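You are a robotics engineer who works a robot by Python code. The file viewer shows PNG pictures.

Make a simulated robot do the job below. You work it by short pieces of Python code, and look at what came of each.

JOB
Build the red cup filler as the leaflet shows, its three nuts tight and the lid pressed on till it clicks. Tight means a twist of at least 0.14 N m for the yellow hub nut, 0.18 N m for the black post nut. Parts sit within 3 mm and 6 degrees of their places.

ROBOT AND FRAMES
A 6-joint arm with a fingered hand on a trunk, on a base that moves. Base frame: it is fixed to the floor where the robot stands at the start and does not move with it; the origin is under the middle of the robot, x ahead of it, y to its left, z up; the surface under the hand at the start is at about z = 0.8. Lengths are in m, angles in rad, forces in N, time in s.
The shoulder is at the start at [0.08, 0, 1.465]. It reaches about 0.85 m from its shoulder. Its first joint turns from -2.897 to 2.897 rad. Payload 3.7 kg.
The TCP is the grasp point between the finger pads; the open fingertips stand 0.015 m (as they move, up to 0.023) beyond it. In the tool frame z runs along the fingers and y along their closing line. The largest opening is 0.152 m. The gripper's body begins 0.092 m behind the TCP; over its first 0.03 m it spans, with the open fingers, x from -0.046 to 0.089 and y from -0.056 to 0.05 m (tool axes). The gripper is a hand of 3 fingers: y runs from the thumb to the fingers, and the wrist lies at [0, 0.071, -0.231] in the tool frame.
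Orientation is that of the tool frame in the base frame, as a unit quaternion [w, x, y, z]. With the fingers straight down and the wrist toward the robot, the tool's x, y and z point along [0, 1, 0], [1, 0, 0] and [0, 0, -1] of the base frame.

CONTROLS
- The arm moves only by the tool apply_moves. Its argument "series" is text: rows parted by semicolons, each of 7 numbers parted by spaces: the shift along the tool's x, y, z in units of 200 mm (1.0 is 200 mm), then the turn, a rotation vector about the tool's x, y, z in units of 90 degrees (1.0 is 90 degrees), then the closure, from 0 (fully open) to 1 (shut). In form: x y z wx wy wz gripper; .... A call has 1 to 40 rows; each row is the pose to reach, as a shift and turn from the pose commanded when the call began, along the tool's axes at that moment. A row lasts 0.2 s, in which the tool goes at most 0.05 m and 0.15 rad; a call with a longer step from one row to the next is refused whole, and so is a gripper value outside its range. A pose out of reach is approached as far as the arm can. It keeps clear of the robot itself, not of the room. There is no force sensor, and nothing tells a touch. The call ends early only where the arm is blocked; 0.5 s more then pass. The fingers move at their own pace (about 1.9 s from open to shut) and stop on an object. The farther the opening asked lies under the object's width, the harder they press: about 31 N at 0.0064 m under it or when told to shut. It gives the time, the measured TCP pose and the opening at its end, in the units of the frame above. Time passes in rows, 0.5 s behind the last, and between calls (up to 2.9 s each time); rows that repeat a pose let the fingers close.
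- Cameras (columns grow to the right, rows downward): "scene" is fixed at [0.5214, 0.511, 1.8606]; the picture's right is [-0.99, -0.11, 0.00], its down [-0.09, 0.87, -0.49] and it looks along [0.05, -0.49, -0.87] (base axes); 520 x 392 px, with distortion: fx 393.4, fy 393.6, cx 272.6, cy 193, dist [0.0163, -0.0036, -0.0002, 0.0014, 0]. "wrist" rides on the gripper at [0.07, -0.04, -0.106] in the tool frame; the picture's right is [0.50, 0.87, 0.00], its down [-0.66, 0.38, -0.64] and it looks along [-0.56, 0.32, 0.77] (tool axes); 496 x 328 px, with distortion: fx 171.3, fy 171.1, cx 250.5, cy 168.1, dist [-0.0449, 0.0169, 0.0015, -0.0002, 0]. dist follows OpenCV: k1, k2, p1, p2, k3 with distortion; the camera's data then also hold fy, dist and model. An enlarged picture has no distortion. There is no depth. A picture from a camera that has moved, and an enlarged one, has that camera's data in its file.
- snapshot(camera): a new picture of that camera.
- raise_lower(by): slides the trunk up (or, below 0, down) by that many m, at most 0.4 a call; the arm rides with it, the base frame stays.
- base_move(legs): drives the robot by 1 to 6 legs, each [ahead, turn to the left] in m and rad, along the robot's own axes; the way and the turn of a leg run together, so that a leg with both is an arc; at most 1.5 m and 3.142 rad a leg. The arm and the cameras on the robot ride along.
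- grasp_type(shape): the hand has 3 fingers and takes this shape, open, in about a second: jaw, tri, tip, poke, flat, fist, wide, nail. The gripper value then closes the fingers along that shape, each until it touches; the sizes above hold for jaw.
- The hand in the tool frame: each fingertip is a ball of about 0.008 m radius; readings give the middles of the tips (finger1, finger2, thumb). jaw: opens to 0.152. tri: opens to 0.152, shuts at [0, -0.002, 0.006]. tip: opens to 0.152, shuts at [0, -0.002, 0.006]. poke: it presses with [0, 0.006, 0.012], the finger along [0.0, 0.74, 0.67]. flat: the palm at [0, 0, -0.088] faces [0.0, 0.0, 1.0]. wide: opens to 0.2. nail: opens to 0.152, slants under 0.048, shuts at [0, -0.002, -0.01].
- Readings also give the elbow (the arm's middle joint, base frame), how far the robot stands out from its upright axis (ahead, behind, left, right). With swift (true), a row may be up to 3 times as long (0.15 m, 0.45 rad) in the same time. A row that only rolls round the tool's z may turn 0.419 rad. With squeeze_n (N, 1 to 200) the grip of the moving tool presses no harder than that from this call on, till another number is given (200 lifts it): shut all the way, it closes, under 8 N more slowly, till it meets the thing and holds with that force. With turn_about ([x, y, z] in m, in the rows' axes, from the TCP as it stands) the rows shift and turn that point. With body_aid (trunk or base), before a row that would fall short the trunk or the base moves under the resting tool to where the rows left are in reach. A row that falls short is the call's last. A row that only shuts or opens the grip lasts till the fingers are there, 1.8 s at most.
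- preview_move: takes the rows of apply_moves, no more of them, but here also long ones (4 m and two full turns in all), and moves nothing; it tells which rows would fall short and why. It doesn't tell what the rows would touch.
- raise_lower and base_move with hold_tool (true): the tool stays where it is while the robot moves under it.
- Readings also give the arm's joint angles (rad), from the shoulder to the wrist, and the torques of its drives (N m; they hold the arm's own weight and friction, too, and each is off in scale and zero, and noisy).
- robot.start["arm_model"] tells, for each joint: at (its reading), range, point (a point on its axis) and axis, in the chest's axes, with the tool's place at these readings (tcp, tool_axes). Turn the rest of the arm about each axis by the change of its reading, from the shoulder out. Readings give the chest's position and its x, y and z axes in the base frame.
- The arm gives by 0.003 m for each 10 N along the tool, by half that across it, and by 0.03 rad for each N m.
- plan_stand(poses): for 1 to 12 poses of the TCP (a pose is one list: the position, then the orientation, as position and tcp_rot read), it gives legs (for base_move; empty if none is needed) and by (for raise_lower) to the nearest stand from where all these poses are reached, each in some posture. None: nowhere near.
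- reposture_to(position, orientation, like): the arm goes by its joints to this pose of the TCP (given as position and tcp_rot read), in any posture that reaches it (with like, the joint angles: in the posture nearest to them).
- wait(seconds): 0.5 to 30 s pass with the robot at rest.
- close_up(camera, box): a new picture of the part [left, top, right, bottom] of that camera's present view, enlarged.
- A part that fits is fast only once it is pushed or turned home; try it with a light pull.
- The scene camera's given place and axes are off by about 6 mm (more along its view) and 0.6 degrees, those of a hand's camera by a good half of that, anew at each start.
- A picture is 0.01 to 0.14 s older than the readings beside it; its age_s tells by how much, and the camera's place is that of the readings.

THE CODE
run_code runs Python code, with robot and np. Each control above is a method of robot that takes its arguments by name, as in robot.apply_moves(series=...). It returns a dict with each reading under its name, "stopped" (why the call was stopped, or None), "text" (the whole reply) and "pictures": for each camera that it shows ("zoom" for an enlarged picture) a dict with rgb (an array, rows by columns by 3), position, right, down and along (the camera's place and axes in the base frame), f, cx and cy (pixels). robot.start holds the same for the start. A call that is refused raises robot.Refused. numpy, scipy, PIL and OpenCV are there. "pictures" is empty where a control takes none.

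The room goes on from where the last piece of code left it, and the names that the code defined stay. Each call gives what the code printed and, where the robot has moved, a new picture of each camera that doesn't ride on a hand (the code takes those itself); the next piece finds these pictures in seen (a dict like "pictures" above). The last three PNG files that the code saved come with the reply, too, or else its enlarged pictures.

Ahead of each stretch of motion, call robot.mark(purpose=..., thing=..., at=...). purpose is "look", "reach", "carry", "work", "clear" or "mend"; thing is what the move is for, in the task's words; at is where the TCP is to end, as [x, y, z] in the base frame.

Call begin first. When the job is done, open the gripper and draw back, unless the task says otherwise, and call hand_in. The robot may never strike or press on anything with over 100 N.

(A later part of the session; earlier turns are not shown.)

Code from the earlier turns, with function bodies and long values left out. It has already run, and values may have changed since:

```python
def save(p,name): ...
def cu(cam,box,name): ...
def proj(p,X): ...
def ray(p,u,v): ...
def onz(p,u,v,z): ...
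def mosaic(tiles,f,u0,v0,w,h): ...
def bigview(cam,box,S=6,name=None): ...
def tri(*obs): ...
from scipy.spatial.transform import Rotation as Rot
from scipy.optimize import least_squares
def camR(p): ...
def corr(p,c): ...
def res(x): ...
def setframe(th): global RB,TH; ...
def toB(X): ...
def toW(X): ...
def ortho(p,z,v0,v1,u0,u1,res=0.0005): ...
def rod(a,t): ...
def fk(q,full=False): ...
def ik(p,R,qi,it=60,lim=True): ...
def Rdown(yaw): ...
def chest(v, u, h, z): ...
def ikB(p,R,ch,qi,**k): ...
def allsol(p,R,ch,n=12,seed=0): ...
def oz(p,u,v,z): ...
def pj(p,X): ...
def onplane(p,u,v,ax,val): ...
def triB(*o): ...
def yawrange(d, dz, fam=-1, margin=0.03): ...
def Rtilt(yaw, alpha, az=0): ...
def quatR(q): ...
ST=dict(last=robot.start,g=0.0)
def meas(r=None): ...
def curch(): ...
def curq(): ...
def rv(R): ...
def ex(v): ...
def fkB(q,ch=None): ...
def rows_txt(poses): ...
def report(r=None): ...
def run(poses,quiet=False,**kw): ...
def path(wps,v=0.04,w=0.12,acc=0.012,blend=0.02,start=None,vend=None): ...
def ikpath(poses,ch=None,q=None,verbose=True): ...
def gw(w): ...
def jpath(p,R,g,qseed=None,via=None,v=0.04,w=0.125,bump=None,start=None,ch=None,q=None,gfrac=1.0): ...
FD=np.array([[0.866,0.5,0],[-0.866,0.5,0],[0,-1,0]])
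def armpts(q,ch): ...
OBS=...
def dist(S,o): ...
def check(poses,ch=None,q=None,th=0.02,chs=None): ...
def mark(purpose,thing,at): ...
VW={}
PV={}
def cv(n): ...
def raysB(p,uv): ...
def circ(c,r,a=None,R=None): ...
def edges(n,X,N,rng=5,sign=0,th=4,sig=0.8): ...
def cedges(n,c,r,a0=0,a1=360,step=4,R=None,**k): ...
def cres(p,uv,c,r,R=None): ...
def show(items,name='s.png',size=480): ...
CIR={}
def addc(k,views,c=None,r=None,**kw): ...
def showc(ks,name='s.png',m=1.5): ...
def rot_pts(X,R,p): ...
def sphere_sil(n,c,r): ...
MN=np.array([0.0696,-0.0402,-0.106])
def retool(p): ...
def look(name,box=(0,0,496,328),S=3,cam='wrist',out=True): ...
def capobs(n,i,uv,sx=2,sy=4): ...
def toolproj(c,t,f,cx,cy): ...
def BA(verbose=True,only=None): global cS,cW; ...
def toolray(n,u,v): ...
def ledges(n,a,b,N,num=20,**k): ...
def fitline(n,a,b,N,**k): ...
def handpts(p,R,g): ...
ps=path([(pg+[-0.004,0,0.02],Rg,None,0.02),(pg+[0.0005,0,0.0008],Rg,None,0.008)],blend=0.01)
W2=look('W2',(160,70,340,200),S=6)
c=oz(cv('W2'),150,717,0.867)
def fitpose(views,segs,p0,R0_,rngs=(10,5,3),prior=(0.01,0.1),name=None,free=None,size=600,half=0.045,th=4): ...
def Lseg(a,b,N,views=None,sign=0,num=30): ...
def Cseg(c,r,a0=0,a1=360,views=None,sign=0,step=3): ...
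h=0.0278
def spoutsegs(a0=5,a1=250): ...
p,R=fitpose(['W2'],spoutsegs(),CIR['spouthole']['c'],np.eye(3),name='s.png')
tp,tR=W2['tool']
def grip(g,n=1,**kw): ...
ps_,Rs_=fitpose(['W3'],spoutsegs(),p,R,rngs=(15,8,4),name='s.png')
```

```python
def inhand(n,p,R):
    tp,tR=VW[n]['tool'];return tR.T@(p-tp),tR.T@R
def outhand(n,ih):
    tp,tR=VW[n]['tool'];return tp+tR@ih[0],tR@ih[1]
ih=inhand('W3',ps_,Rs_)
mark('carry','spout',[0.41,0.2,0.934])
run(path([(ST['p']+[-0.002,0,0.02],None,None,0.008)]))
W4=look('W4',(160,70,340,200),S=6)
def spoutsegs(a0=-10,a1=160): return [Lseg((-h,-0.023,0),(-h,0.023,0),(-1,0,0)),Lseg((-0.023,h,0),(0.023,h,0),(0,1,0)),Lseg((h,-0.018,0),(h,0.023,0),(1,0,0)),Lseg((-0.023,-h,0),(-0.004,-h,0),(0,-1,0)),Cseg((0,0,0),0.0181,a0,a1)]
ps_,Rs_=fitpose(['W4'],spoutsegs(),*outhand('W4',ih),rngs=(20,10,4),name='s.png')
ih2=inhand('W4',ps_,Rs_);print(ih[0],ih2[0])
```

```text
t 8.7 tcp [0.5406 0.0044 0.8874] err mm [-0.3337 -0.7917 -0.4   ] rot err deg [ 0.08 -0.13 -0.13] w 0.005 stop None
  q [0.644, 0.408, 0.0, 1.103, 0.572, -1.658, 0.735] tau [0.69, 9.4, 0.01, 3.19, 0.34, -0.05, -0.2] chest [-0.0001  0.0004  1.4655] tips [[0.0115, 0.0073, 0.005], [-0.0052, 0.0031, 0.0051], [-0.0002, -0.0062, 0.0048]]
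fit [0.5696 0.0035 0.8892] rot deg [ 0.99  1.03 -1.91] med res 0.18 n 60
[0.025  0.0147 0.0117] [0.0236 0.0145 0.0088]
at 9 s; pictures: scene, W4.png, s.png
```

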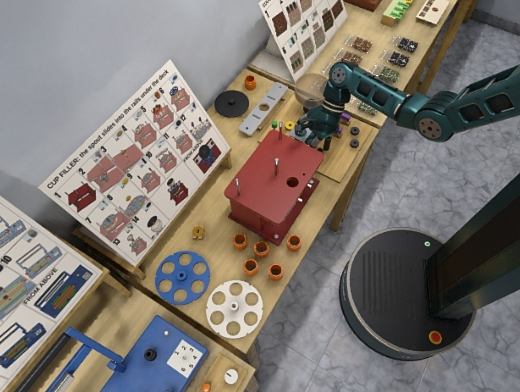

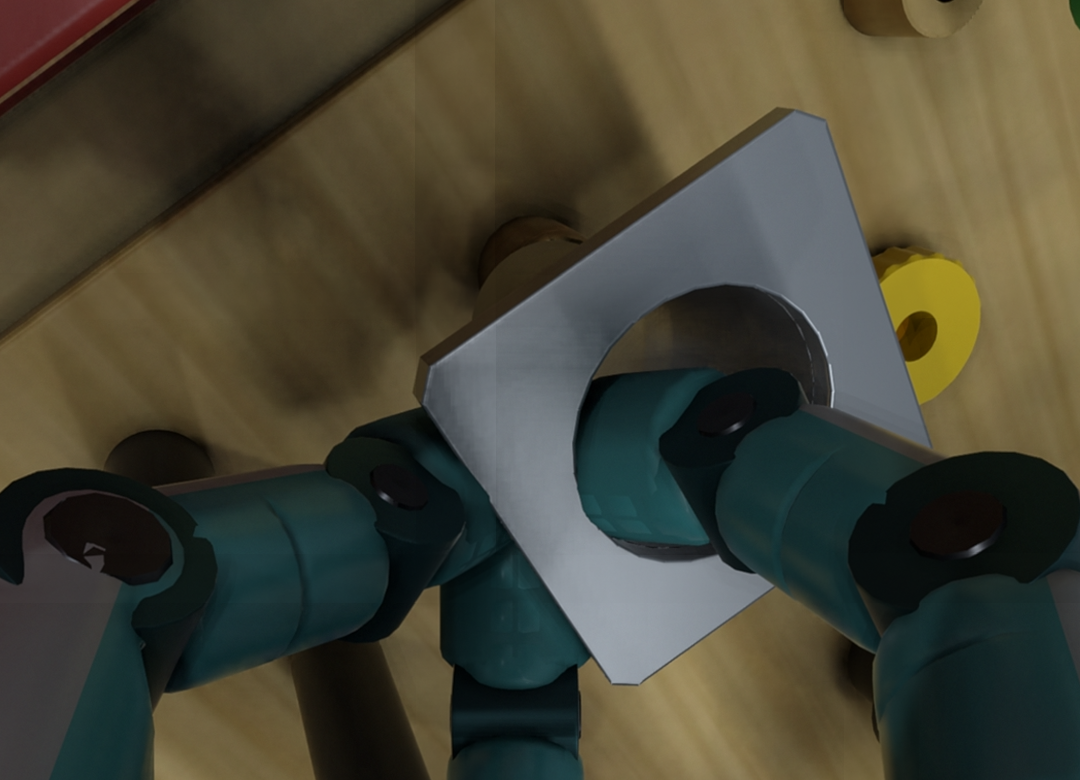

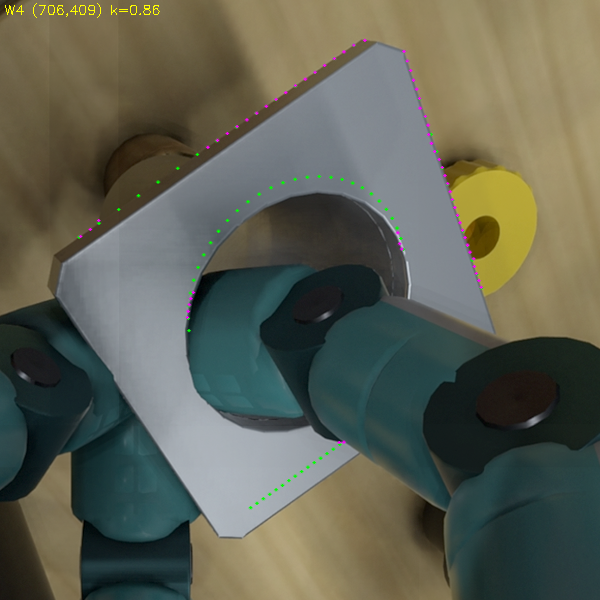

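```python
def pnp(n,X,uv,p0,R0_):
    c=cv(n);X=np.array(X,float);uv=np.array(uv,float)
    s=least_squares(lambda x:(pj(c,p0+x[:3]+X@(ex(x[3:])@R0_).T)-uv).ravel(),np.zeros(6),x_scale=1e-3)
    return p0+s.x[:3],ex(s.x[3:])@R0_
k_=0.025
XC=[(-h,k_,0),(-k_,h,0),(k_,h,0),(h,k_,0),(-h,-k_,0),(-k_,-h,0)]
p,R=pnp('W4',XC,[(425,403),(432,368),(796,110),(826,121),(613,684),(638,684)],ps_,np.eye(3))
ps_,Rs_=fitpose(['W4'],spoutsegs(),p,R,rngs=(6,4,3),name='s.png')
ih=inhand('W4',ps_,Rs_);print(ih[0])
tp,tR=W4['tool'];print('tips in spout frame',(tp+W4['tips']@tR.T-ps_)@Rs_)
```

```text
fit [0.5674 0.0033 0.8932] rot deg [ 0.31  0.86 -1.9 ] med res 0.4 n 172
[0.023  0.0144 0.0043]
tips in spout frame [[-0.0123  0.     -0.0057]
 [-0.0275 -0.0052 -0.012 ]
 [-0.0282  0.0054 -0.0119]]
at 9 s; pictures: s.png
```

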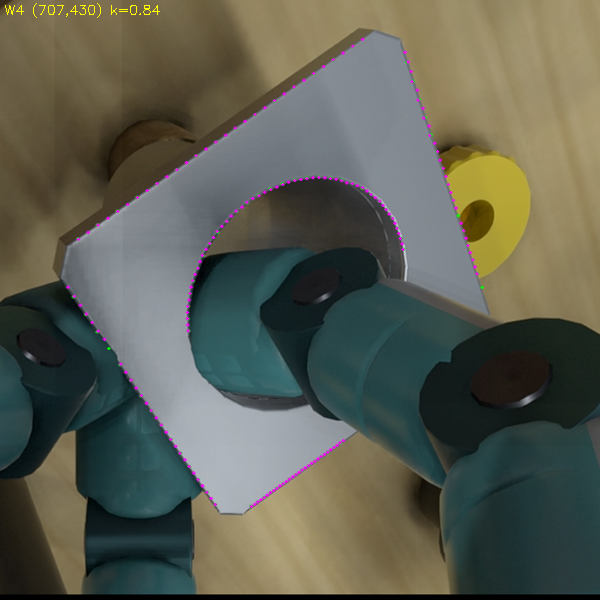

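```python
def hand_for(pp,RR,ih):
    R=RR@ih[1].T;return np.array(pp,float)-R@ih[0],R
def via(pp,ih,RR=np.eye(3),v=None,g=None):
    p,R=hand_for(pp,RR,ih);return (p,R,g) if v is None else (p,R,g,v)
def checkheld(poses,ih,S,th=0.02,skip=()):
    res={};S=np.array(S,float)
    for i,(p,R,g) in enumerate(poses):
        X=np.c_[p+R@ih[0]+S[:,:3]@(R@ih[1]).T,S[:,3]]
        for n,o in OBS.items():
            if n in skip: continue
            d=dist(X,o).min()
            if n not in res or d<res[n][0]: res[n]=(d,i)
    print('  held near:',{n:(round(v[0]*1000,1),v[1]) for n,v in res.items() if v[0]<th})
SP=[[a,b,-0.002,0.003] for a in (-0.026,0,0.026) for b in (-0.026,0,0.026)]+[[0,0,-0.02,0.018]]+[[0.011*np.cos(a),0.011*np.sin(a),-0.051,0.004] for a in np.arange(0,6.2,0.78)]
OBS['rails']=('b',[0.4415,0.168,0.926],[0.52,0.235,0.94])
ps=path([via([0.555,0.0,0.945],ih),via([0.40,0.0+0.02,0.945],ih),via([0.395,0.15,0.942],ih),via([0.402,0.2015,0.940],ih)],blend=0.035,v=0.035)
check(ps,th=0.03);checkheld(ps,ih,SP,th=0.03)
```

```text
rows 14 ik err 1e-05 limit margin 0.012 max step 0.16 end q [ 0.03 -0.07  0.    1.92  0.55 -1.62  1.39]
  near: {'deck': (np.float64(18.7), 1, 'fing'), 'legR': (np.float64(28.5), 0, 'fing'), 'sp1': (np.float64(28.2), 0, 'fing')}
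  held near: {'deck': (np.float64(19.2), 13), 'sp2': (np.float64(23.0), 4), 'rails': (np.float64(10.5), 13)}
at 9 s; pictures: none, as the robot has not moved
```

```python
Ry=lambda a: Rot.from_euler('y',a,degrees=True).as_matrix()
Rz=lambda a: Rot.from_euler('z',a,degrees=True).as_matrix()
Rx=lambda a: Rot.from_euler('x',a,degrees=True).as_matrix()
ps=path([via([0.555,0.0,0.945],ih,Ry(-2)),via([0.405,0.02,0.942],ih,Ry(-7)),via([0.395,0.15,0.942],ih,Ry(-1)),via([0.402,0.2015,0.940],ih)],blend=0.035,v=0.035)
Q=check(ps,th=0.02);checkheld(ps,ih,SP,th=0.02)
print(np.array(Q)[:,5].round(2))
run(ps)
W5=look('W5',S=3)
S5=look('S5',(260,140,340,230),S=10,cam='scene')
```

```text
rows 14 ik err 1e-05 limit margin 0.121 max step 0.16 end q [ 0.03 -0.07  0.    1.92  0.55 -1.62  1.39]
  near: {'deck': (np.float64(18.0), 3, 'fing')}
  held near: {'deck': (np.float64(17.9), 7), 'rails': (np.float64(10.5), 13)}
[-1.7  -1.77 -1.84 -1.87 -1.88 -1.89 -1.87 -1.84 -1.79 -1.75 -1.7  -1.66 -1.63 -1.62]
t 12.0 tcp [0.374  0.2018 0.9334] err mm [-1.1713  0.1403 -0.4187] rot err deg [0.11 0.06 0.04] w 0.0044 stop None
  q [0.031, -0.068, 0.0, 1.916, 0.546, -1.616, 1.393] tau [0.36, 4.01, -0.04, 3.19, 0.26, 0.35, -0.16] chest [-0.0003  0.0005  1.4655] tips [[0.0115, 0.0073, 0.005], [-0.0052, 0.0031, 0.0051], [-0.0002, -0.0062, 0.0048]]
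at 12 s; pictures: scene, W5.png, S5.png
```

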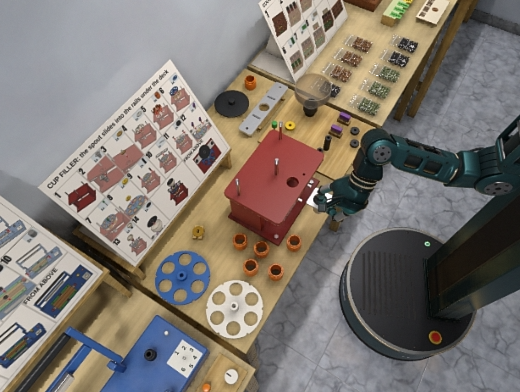

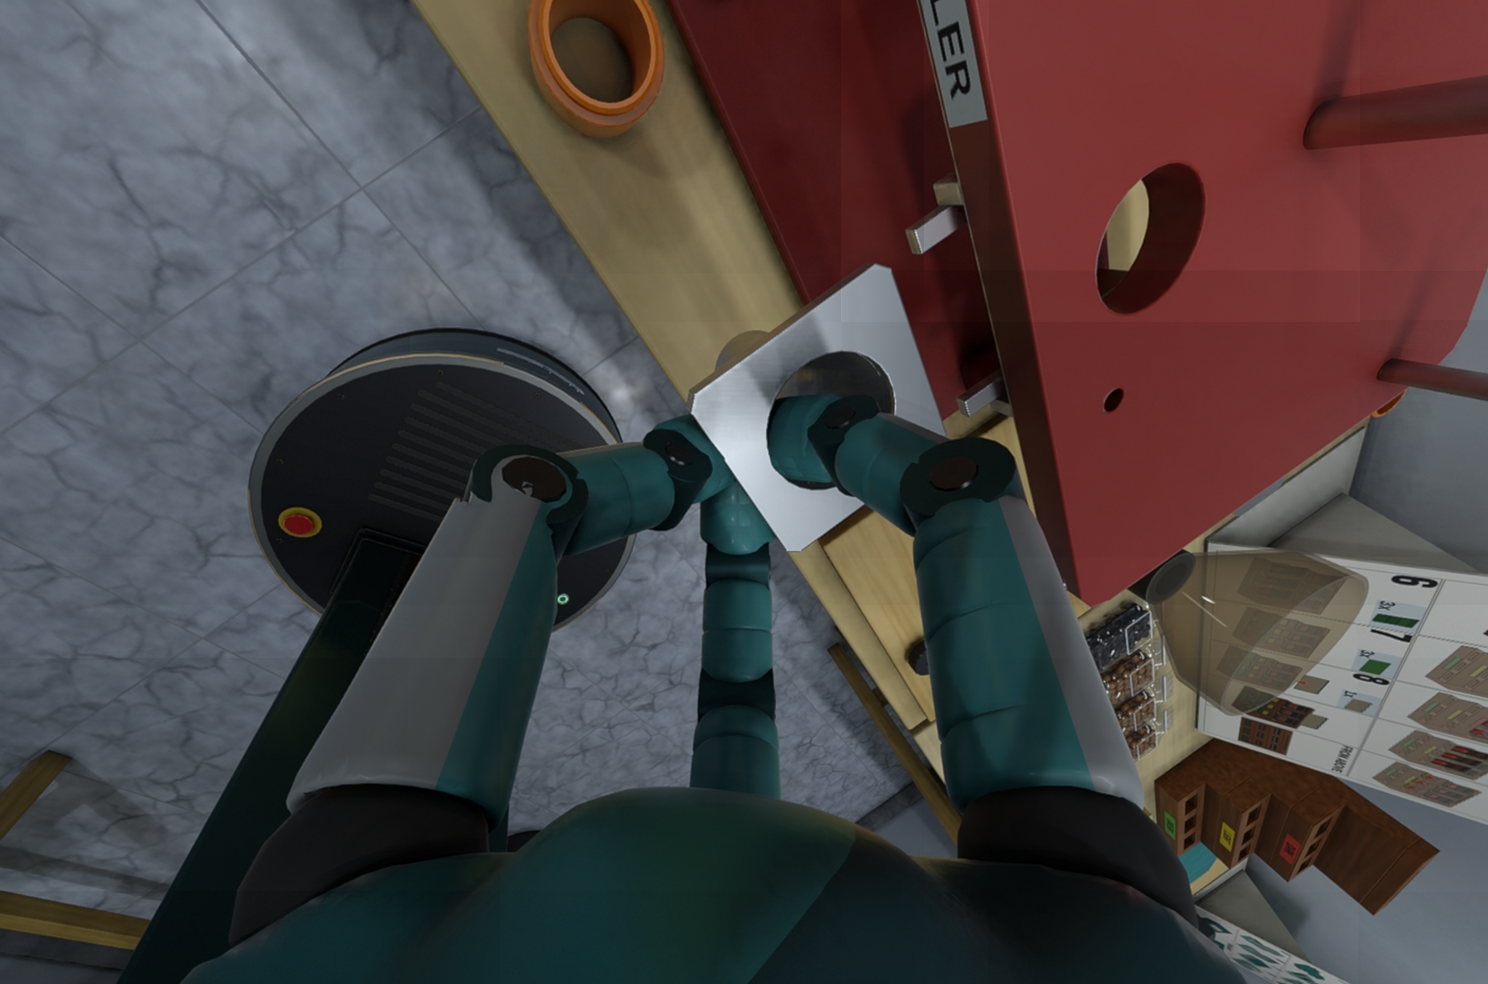

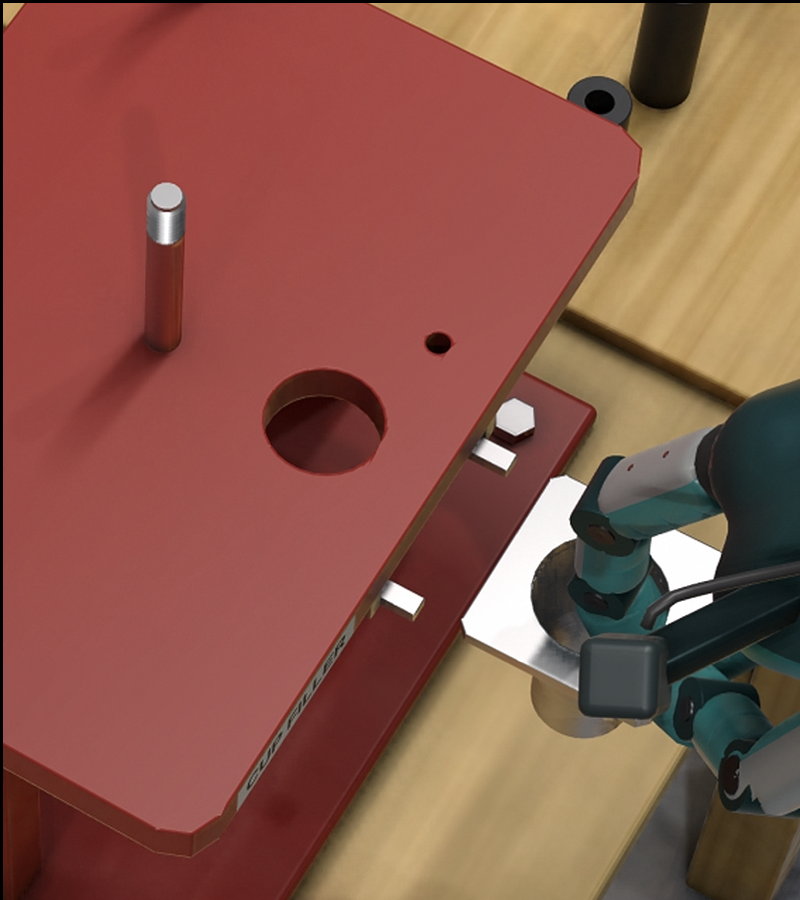

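```python
W5b=look('W5b',(285,45,350,150),S=10)
c,_=triB((cv('W5'),1151,238),(cv('S5'),324,421));print(c,_);addc('deckhole',['W5','S5'],c,0.0168,rng=6)
c,_=triB((cv('W5'),1114,400),(cv('S5'),439,343));print(c,_);addc('pinhole',['W5','S5'],c,0.0035,rng=4,step=10)
c,_=triB((cv('W5'),597,35),(cv('B0'),895,482));print(c,_);addc('cup1',[('W5',150,330),'B0'],c,0.0148,rng=5)
PV['W5b']=np.zeros(6)
BA(only=['deckhole','pinhole','cup1'])
for k in ('deckhole','pinhole'): addc(k,['W5','S5'],rng=3,step=6)
addc('cup1',[('W5',150,330),'B0'],rng=3)
BA(only=['deckhole','pinhole','cup1','spouthole']);PV['W5b']=PV['W5']
showc(['deckhole','pinhole','cup1'])
```

```text
[0.4874 0.1999 0.9501] [0.1, 0.1]
[0.4727 0.1624 0.9505] [0.5, 0.5]
[0.4168 0.3012 0.8425] [1.0, 1.0]
cost 75.37867582023753 cS [ -1.7702  -1.3703   8.814  -14.338    2.8064  -5.0916] +- [2.1 2.7 3.5 2.3 1.7 2.4]
cW [ 1.7317  1.5052 -1.3978  3.9668 12.0313 -1.7323] +- [0.5 0.7 1.6 1.6 2.4 2.3]
W0 [-0.53 -0.33  0.14 -0.2  -0.46 -0.65]
W1 [ 0.39  0.33 -0.26  0.35 -0.52 -1.63]
W2 [-0.16 -0.21 -0.24 -0.54  0.42  0.7 ]
W5 [ 0.   -0.38 -0.06  1.1   1.25  1.1 ]
tool obs [[1.1, 4.1], [4.1, 5.7], [-0.1, -0.8], [-0.4, -3.6]]
deckhole [0.4867 0.1999 0.9509] 32.42 {'W5': (69, 0.5), 'S5': (90, 0.75)}
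pinhole [0.4727 0.1626 0.9508] 6.71 {'W5': (36, 0.35), 'S5': (36, 0.23)}
cup1 [0.4168 0.3002 0.8412] 29.81 {'W5': (26, 0.1), 'B0': (90, 0.07)}
cost 76.56697657546488 cS [ -1.8673  -2.1597   8.9303 -15.0042   3.0135  -5.6388] +- [2.1 2.7 3.5 2.3 1.6 2.4]
cW [ 1.8454  1.5404 -1.2509  4.0628 11.3043 -2.1403] +- [0.5 0.6 1.6 1.6 2.4 2.3]
W0 [-0.47 -0.32  0.11 -0.06 -0.38 -0.66]
W1 [ 0.45  0.35 -0.24  0.35 -0.42 -1.91]
W2 [-0.16 -0.2  -0.21 -0.49  0.53  0.53]
W5 [-0.06 -0.4  -0.06  0.87  0.92  1.52]
tool obs [[1.2, 3.9], [4.0, 5.5], [-0.1, -0.8], [-0.3, -3.5]]
deckhole [0.4868 0.1995 0.9505] 32.37 {'W5': (60, 0.57), 'S5': (59, 0.69)}
pinhole [0.4728 0.1622 0.9503] 6.74 {'W5': (60, 0.32), 'S5': (60, 0.19)}
cup1 [0.4166 0.3001 0.8415] 29.8 {'W5': (45, 0.11), 'B0': (90, 0.1)}
spouthole [0.5716 0.0049 0.8664] 36.13 {'W1': (60, 0.13), 'S1': (68, 0.19), 'W0': (58, 0.2), 'W2': (62, 0.26)}
at 12 s; pictures: W5b.png, s.png
```

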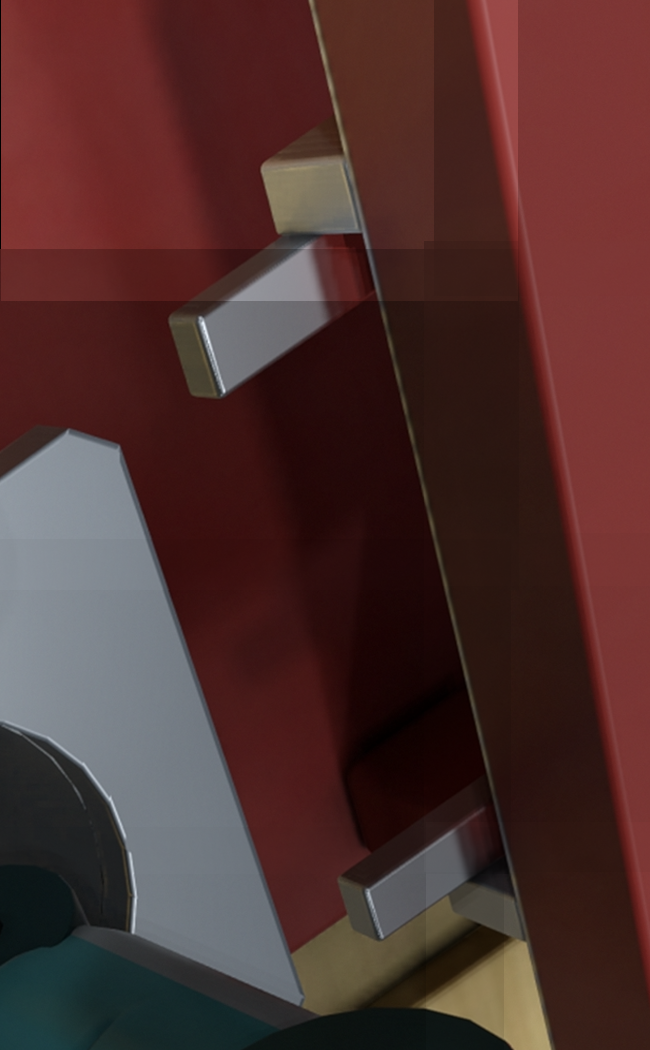

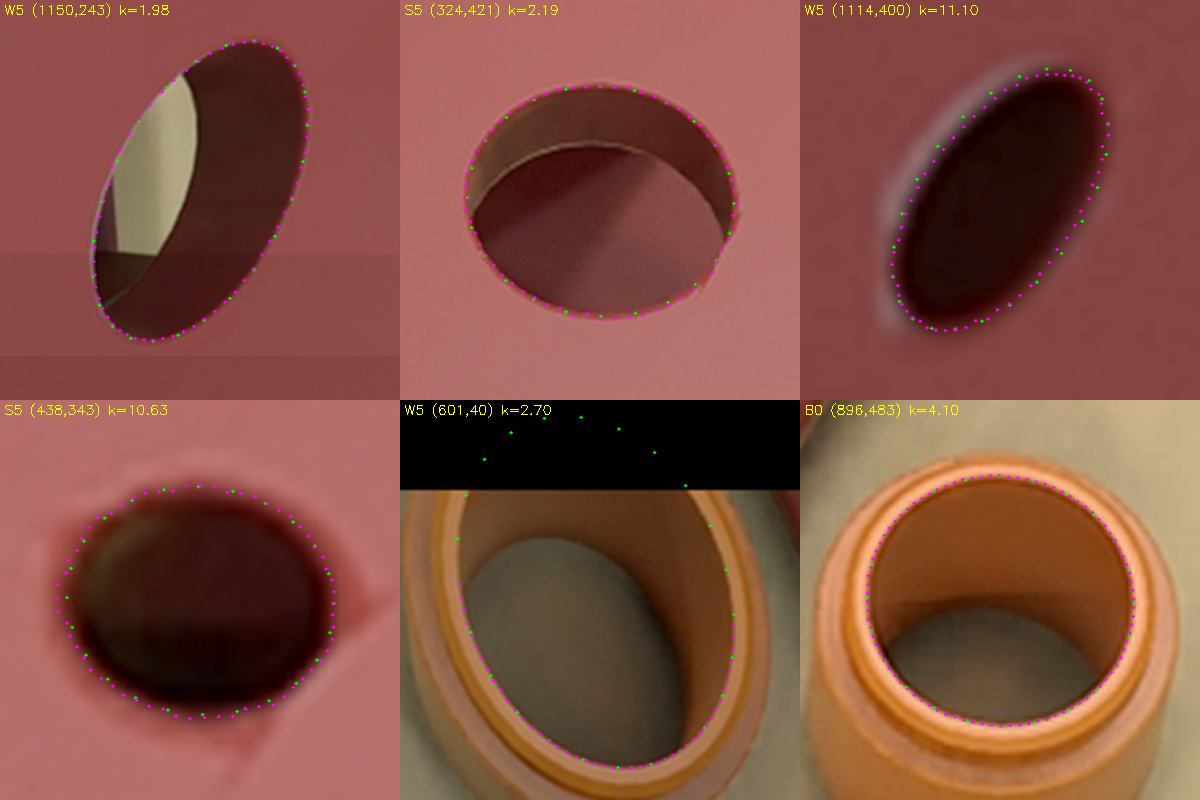

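```python
w=cv('W5b');r_=cv('r0')
for nm,a,b in [('L outer',(203,316),(421,581)),('L inner',(226,396),(439,557)),('R inner',(366,888),(570,349)),('R outer',(383,938),(586,326))]: print(nm,*triB((w,*a),(r_,*b)))
zt=CIR['deckhole']['c'][2]
print('deck top edge',oz(w,478,0,zt),oz(w,647,900,zt),oz(cv('S5'),640,175,zt),oz(cv('S5'),228,803,zt))
vf=0.4515
print('deck low edge',onplane(w,310,0,0,vf),onplane(w,527,940,0,vf))
print('wall',[onplane(w,*q,0,vf) for q in [(345,158),(360,232),(261,166),(277,234),(480,880),(450,897)]])
print('rail bottom',onplane(w,168,318,0,0.4415),onplane(w,338,878,0,0.4415))
ps_,Rs_=fitpose(['W5','S5'],[s_[:2]+(['W5'],0) for s_ in spoutsegs()]+[Lseg((h,-0.023,0),(h,0.023,0),(1,0,0),['S5']),Lseg((-0.005,h,0),(0.023,h,0),(0,1,0),['S5']),Cseg((0,0,0),0.0181,-30,80,['S5'])],*outhand('W5',ih),rngs=(6,4,3),name='s.png')
ih5=inhand('W5',ps_,Rs_);print(ih[0],ih5[0],np.degrees(rv(ih5[1]@ih[1].T)))
print('front edge dir',fitline('S5',(0.4515,0.09,zt),(0.4515,0.31,zt),(-1,0,0),rng=6),'right edge',fitline('S5',(0.465,0.076,zt),(0.55,0.076,zt),(0,-1,0),rng=8))
```

```text
L outer [0.4421 0.2281 0.9313] [0.2, 0.2]
L inner [0.4418 0.2225 0.9316] [0.0, 0.0]
R inner [0.4427 0.1755 0.9293] [0.2, 0.2]
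R outer [0.4423 0.1706 0.9305] [0.1, 0.1]
deck top edge [0.452  0.2414 0.9505] [0.4525 0.1751 0.9505] [0.4515 0.0861 0.9505] [0.452  0.3086 0.9505]
deck low edge [0.4515 0.2434 0.937 ] [0.4515 0.1662 0.9368]
wall [array([0.4515, 0.2337, 0.9368]), array([0.4515, 0.2288, 0.9366]), array([0.4515, 0.2337, 0.9279]), array([0.4515, 0.2289, 0.9277]), array([0.4515, 0.1714, 0.9325]), array([0.4515, 0.1677, 0.9277])]
rail bottom [0.4415 0.2284 0.9278] [0.4415 0.1771 0.9277]
fit [0.4012 0.2018 0.9388] rot deg [0.02 0.48 0.22] med res 0.39 n 274
[0.023  0.0144 0.0043] [0.0232 0.0143 0.0052] [ 0.3153 -0.3086 -0.2359]
front edge dir (np.float64(0.4523), np.float64(-0.01), 15) right edge (np.float64(0.0744), np.float64(-0.01), 15)
at 12 s; pictures: s.png
```

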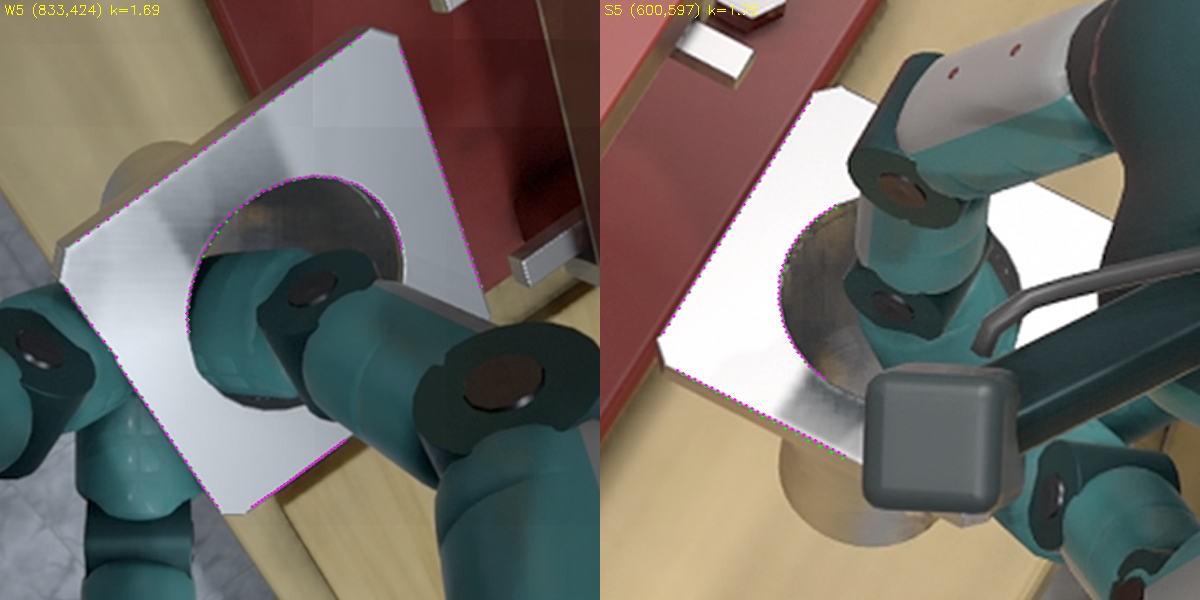

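```python
def shift(d,v=0.01,R=None,g=None): return (ST['p']+np.array(d,float),R,g,v)
d=np.array([0.421,0.1997,0.9358])-ps_
run(path([shift([0.008,d[1],d[2]+0.0008]),shift(d,0.006)],blend=0.004))
W6=look('W6',(210,45,360,195),S=6)
S6=look('S6',(280,165,330,215),S=12,cam='scene',out=False)
def spoutfit(wn,sn,ih):
    return fitpose([wn,sn],[s_[:2]+([wn],0) for s_ in spoutsegs()]+[Lseg((h,-0.015,0),(h,0.015,0),(1,0,0),[sn]),Lseg((-0.005,h,0),(0.018,h,0),(0,1,0),[sn]),Cseg((0,0,0),0.0181,-30,80,[sn])],*outhand(wn,ih),rngs=(8,4,3),name='s.png')
ps_,Rs_=spoutfit('W6','S6',ih5)
w=cv('W6')
```

```text
t 13.1 tcp [0.3946 0.1985 0.9296] err mm [-0.3596 -1.0495 -1.2399] rot err deg [0.14 0.22 0.16] w 0.0044 stop None
  q [0.07, -0.021, 0.0, 1.855, 0.557, -1.625, 1.353] tau [0.42, 4.3, 0.44, 2.95, 0.31, 0.31, -0.21] chest [0.0002 0.0006 1.4655] tips [[0.0115, 0.0073, 0.005], [-0.0052, 0.0031, 0.0051], [-0.0002, -0.0062, 0.0048]]
fit [0.4214 0.1984 0.9352] rot deg [0.42 1.59 0.41] med res 0.31 n 273
at 13 s; pictures: scene, W6.png, s.png
```

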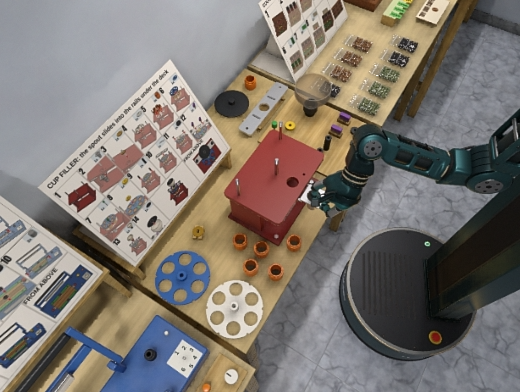

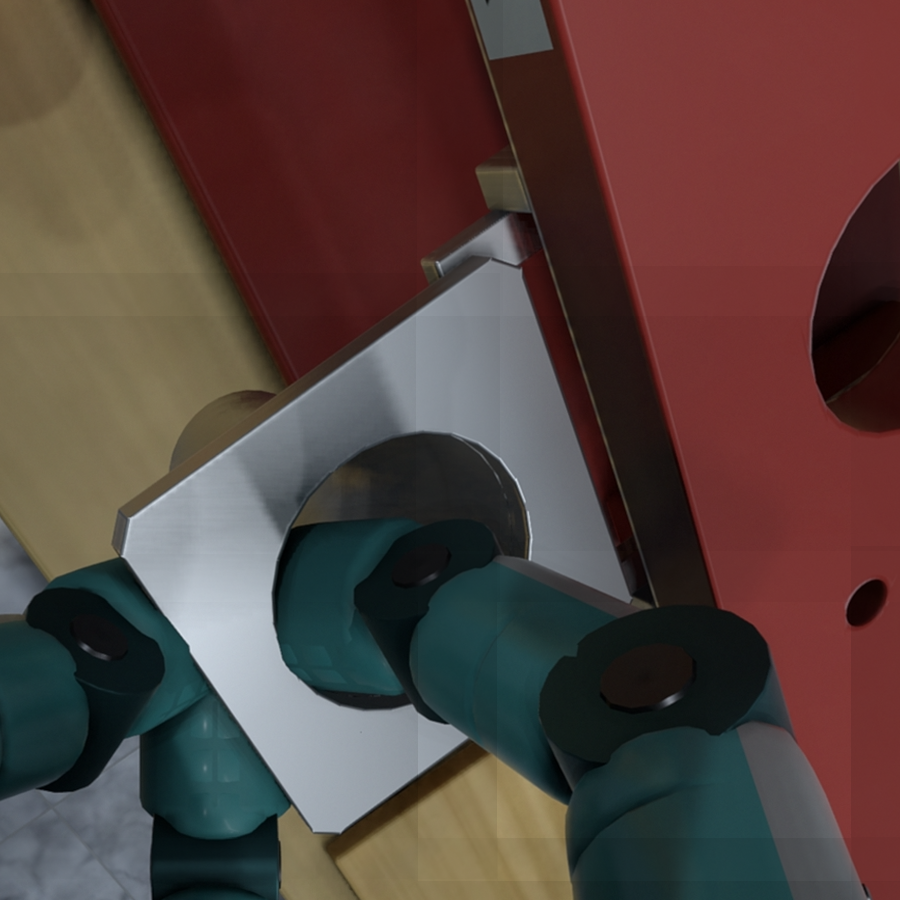

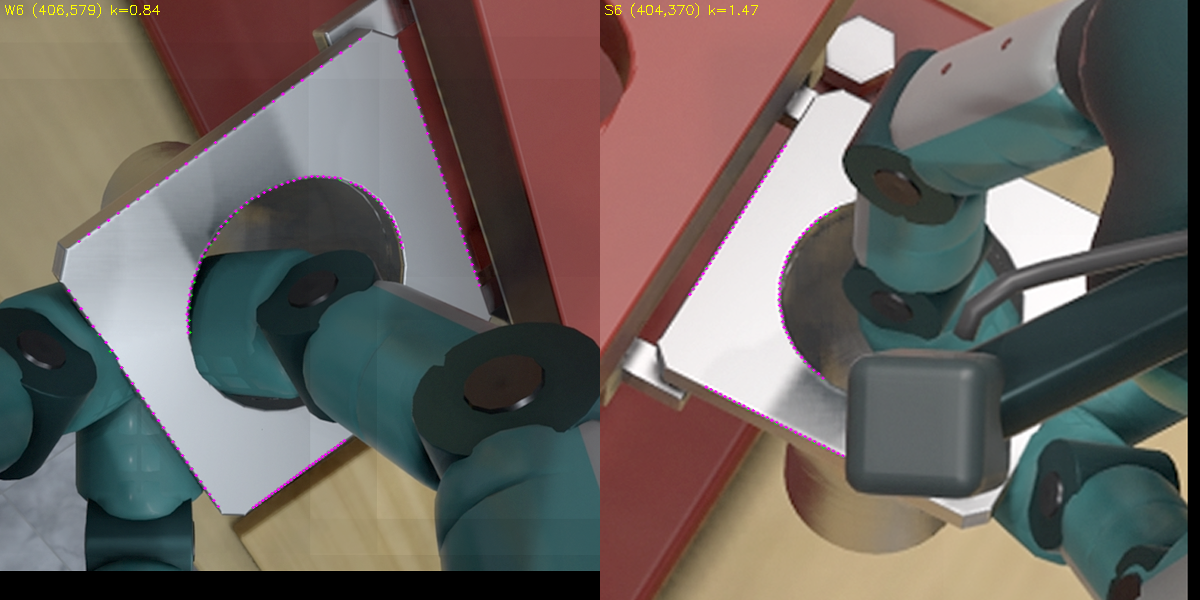

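```python
def joints_of(n,i,uvs):
    nn=np.cross(FD[i],[0,0,1.]);nn*=np.sign(nn@MN);out=[]
    for uv,off in zip(uvs,(0.0115,0.0095)):
        o,d=toolray(n,*uv);X=o+d*(off-o@nn)/(d@nn);X=X-off*nn;out.append(X);print(n,i,'r,z',round(X@FD[i],4),round(X[2],4))
    return np.array(out)
J=joints_of('W6',0,[(647,675),(420,566)]);J2=joints_of('W6',2,[(-100,690),(101,638)])
tp,tR=W6['tool'];Jw=tp+np.r_[J,W6['tips'][:1]]@tR.T;print(Jw)
def segd(P,a,b):
    t=np.clip((P-a)@(b-a)/((b-a)@(b-a)),0,1);return np.linalg.norm(P-a-t*(b-a))
for adv in (0.014,0.016,0.018,0.02,0.022):
    P=np.array([0.452-adv,Jw[1,1],0.9505]);print(adv,round(segd(P,Jw[0],Jw[1]),4),round(segd(P,Jw[1],Jw[2]),4))
```

```text
W6 0 r,z 0.046 -0.0436
W6 0 r,z 0.031 -0.0112
W6 2 r,z 0.0364 -0.0394
W6 2 r,z 0.0195 -0.0167
[[0.4211 0.1996 0.9872]
 [0.4192 0.1994 0.9515]
 [0.4091 0.1984 0.93  ]]
0.014 0.0189 0.0189
0.016 0.0169 0.0169
0.018 0.0149 0.0149
0.02 0.0129 0.0129
0.022 0.0109 0.0109
at 13 s; pictures: none, as the robot has not moved
```

```python
mark('work','spout',ST['p']+[0.018,0.001,0])
run(path([shift([0.002,0.0012,0.0006],0.004),shift([0.018,0.0012,0.0006],0.005)],blend=0.001))
W7=look('W7',(210,45,360,195),S=6)
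S7=look('S7',(280,165,330,215),S=12,cam='scene')
def spoutfit(wn,p,R,rngs=(8,4,3)):
    return fitpose([wn],[Lseg((-h,-0.023,0),(-h,0.023,0),(-1,0,0)),Lseg((-0.023,h,0),(0.008,h,0),(0,1,0)),Lseg((-0.023,-h,0),(-0.008,-h,0),(0,-1,0)),Cseg((0,0,0),0.0181,60,160)],p,R,rngs=rngs,name='s.png')
ps_,Rs_=spoutfit('W7',*outhand('W7',ih5))
```

```text
t 14.3 tcp [0.4127 0.2003 0.9305] err mm [-0.2304 -0.4684 -0.9399] rot err deg [0.14 0.22 0.16] w 0.0043 stop None
  q [0.086, 0.03, 0.0, 1.801, 0.56, -1.632, 1.339] tau [0.42, 5.96, 0.18, 3.9, 0.34, 0.47, -0.16] chest [0.0002 0.0005 1.4655] tips [[0.0115, 0.0073, 0.005], [-0.0052, 0.0031, 0.0051], [-0.0002, -0.0062, 0.0048]]
fit [0.4397 0.1996 0.9345] rot deg [-1.18  2.57  0.66] med res 0.17 n 121
at 14 s; pictures: scene, W7.png, S7.png, s.png
```

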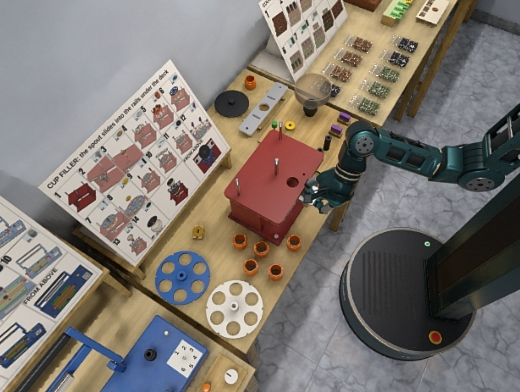

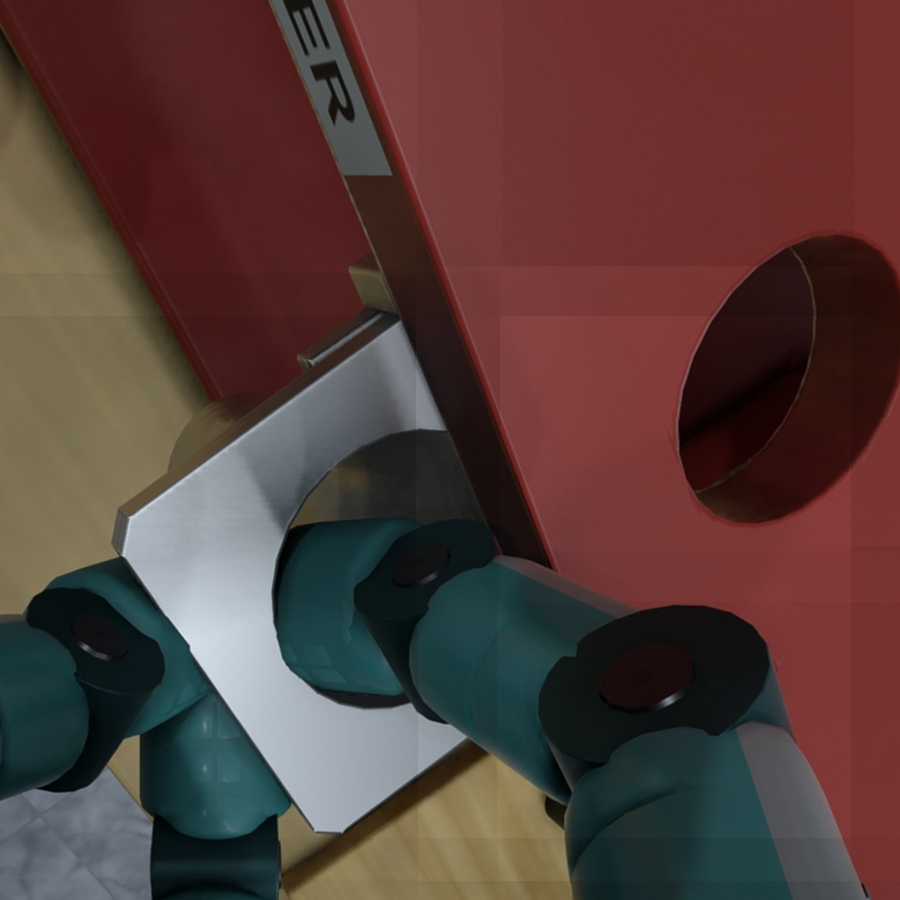

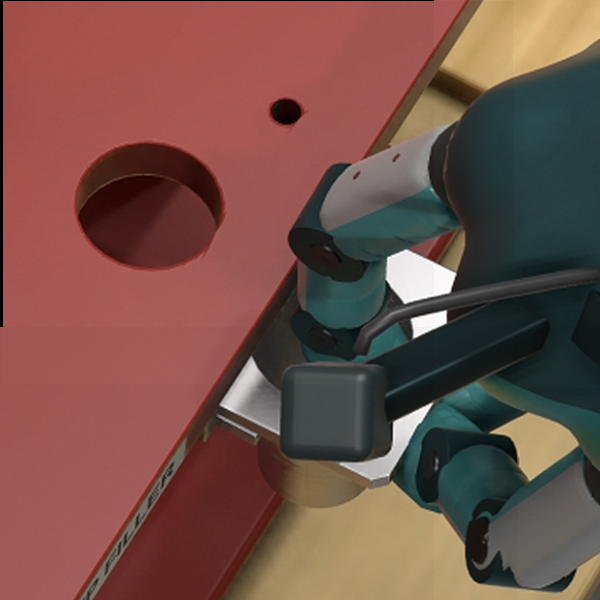

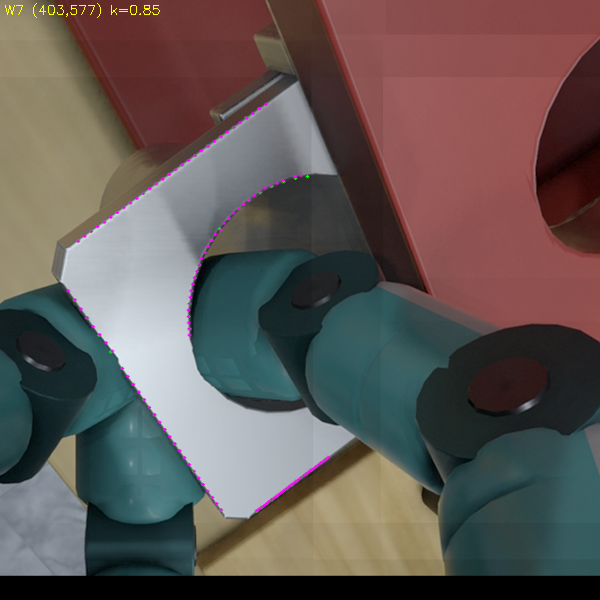

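```python
grho=lambda rho: 1-(rho-0.008)/0.076
Rn=ST['R'].copy();cS0=np.array([0.4397,0.1998,0.9355]);eo=ST['p']-meas()[0]
def relpose(dv,dz,al,rho,v=0.006):
    R=Ry(-(al-21))@Rn;I=cS0+[dv/1000,0,dz/1000]
    return (I-R@(rho*FD[0]+[0,0,0.006])+eo,R,grho(rho),v)
mark('work','spout',relpose(-9,8.5,48,0.02)[0])
grip(grho(0.0155))
W8=look('W8',(210,45,360,195),S=6)
tp,tR=W8['tool'];print('tips rel c',(tp+W8['tips']@tR.T-cS0)*1000)
ps_,Rs_=spoutfit('W8',ps_,Rs_,rngs=(14,8,3))
```

```text
t 15.2 tcp [0.4129 0.2005 0.9305] err mm [-0.0909 -0.2936 -0.9399] rot err deg [0.19 0.12 0.17] w 0.0146 stop None
  q [0.086, 0.03, 0.0, 1.801, 0.56, -1.63, 1.337] tau [-0.05, 4.8, -0.1, 3.15, 0.26, 0.27, -0.13] chest [-0.0001  0.0005  1.4655] tips [[0.0142, 0.0081, 0.0058], [-0.0135, 0.0082, 0.006], [0.0003, -0.0161, 0.0058]]
tips rel c [[ -9.5126   1.3441  -4.2963]
 [-31.2003 -13.3407 -13.3154]
 [-32.3464  14.5816 -13.3646]]
fit [0.4388 0.1992 0.9324] rot deg [-1.03 -0.39  0.53] med res 0.15 n 123
at 15 s; pictures: scene, W8.png, s.png
```

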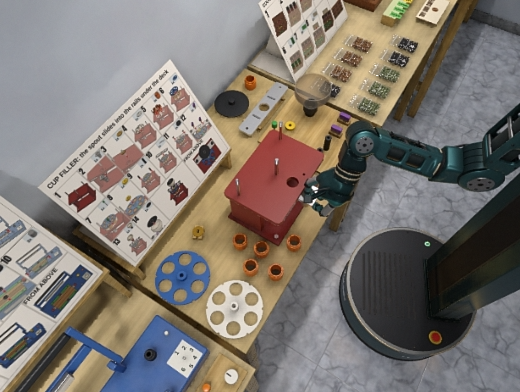

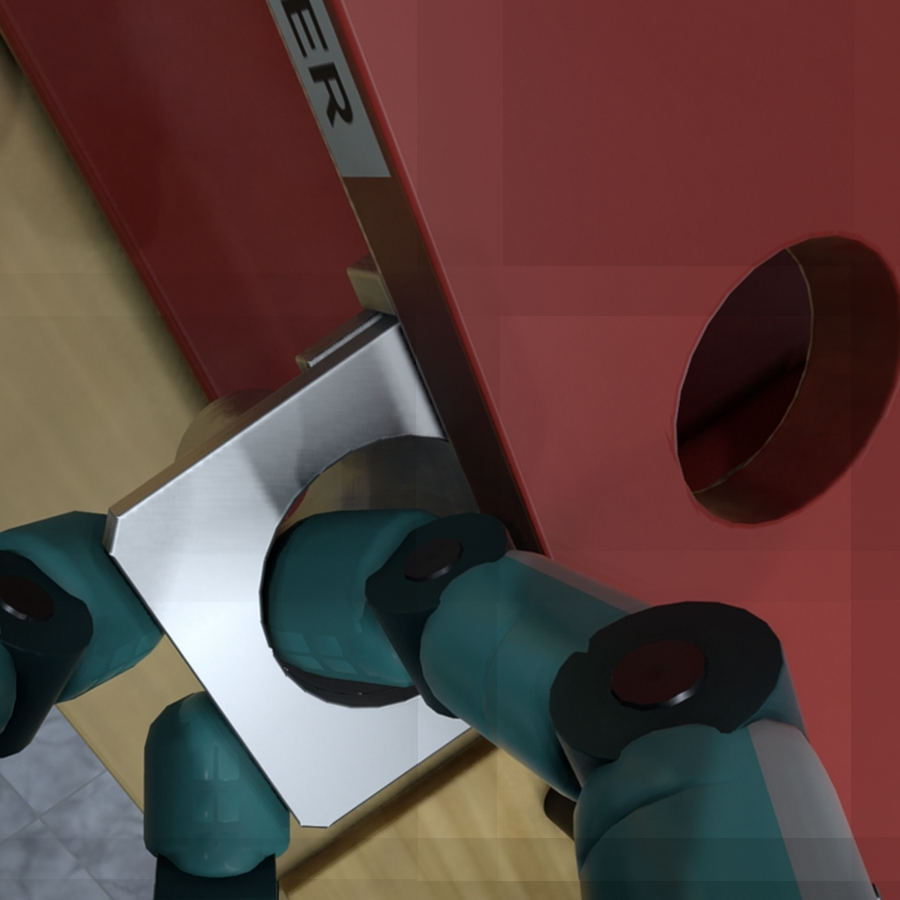

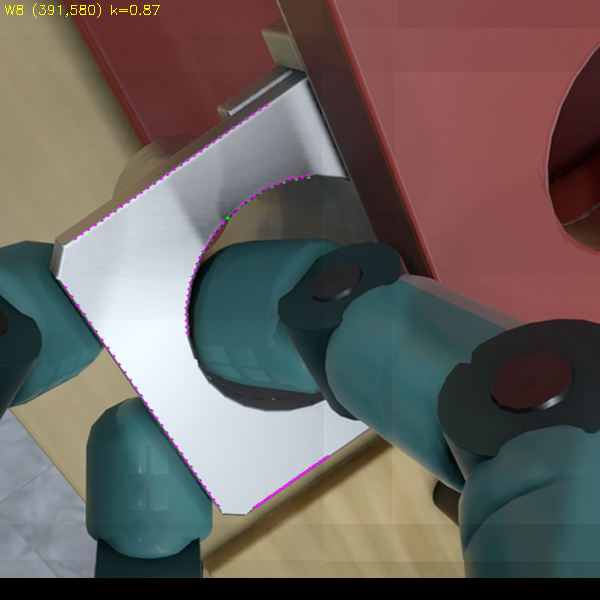

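```python
ps=path([relpose(-8.5,0.5,33,0.018,0.03),relpose(-9.0,8.0,48,0.020,0.03),relpose(-17,13.5,70,0.020,0.03),relpose(-3,14,70,0.020,0.005)],blend=0.004)
Q=check(ps,th=0.01)
for p,R,g in ps:
    rho=0.008+0.076*(1-g);print(((p-eo+(rho*FD+[0,0,0.006])@R.T-cS0)*1000)[:2,[0,2]].ravel().round(1))
```

```text
rows 15 ik err 1e-05 limit margin 0.405 max step 0.14 end q [-0.18 -0.31  0.    1.68  0.24 -0.42  1.08]
  near: {'deck': (np.float64(-3.8), 0, 'fing'), 'rails': (np.float64(-3.6), 0, 'fing')}
[-10.1  -4.1 -31.4 -13.5]
[ -9.5  -2.7 -31.1 -13.8]
[ -8.8  -0.6 -30.7 -14.2]
[ -8.5   1.7 -30.1 -14.4]
[ -8.5   4.1 -29.5 -14.4]
[ -8.7   6.5 -28.8 -14.3]
[ -9.6   8.6 -28.1 -14.4]
[-11.2   9.9 -27.7 -14.5]
[-12.9  11.2 -27.4 -14.6]
[-14.7  12.3 -27.  -14.5]
[-16.2  13.1 -26.7 -14.5]
[-15.9  13.5 -25.5 -14.4]
[-12.3  13.7 -21.8 -14.2]
[ -7.6  13.8 -17.2 -14.1]
[ -3.   14.  -12.5 -13.9]
at 15 s; pictures: none, as the robot has not moved
```

```python
run(ps)
W9=look('W9',S=3)
S9=look('S9',(280,165,340,225),S=12,cam='scene')
```

```text
t 18.6 tcp [0.4235 0.1986 0.933 ] err mm [-1.286  -1.0836 -0.4959] rot err deg [ 0.13  0.09 -0.02] w 0.0223 stop None
  q [-0.185, -0.307, 0.0, 1.681, 0.232, -0.421, 1.087] tau [0.11, 1.32, 0.21, 3.92, -0.13, 0.98, -0.14] chest [-0.0001  0.0005  1.4655] tips [[0.0169, 0.0099, 0.0063], [-0.0167, 0.0102, 0.0059], [0.0006, -0.0196, 0.0054]]
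at 19 s; pictures: scene, W9.png, S9.png
```

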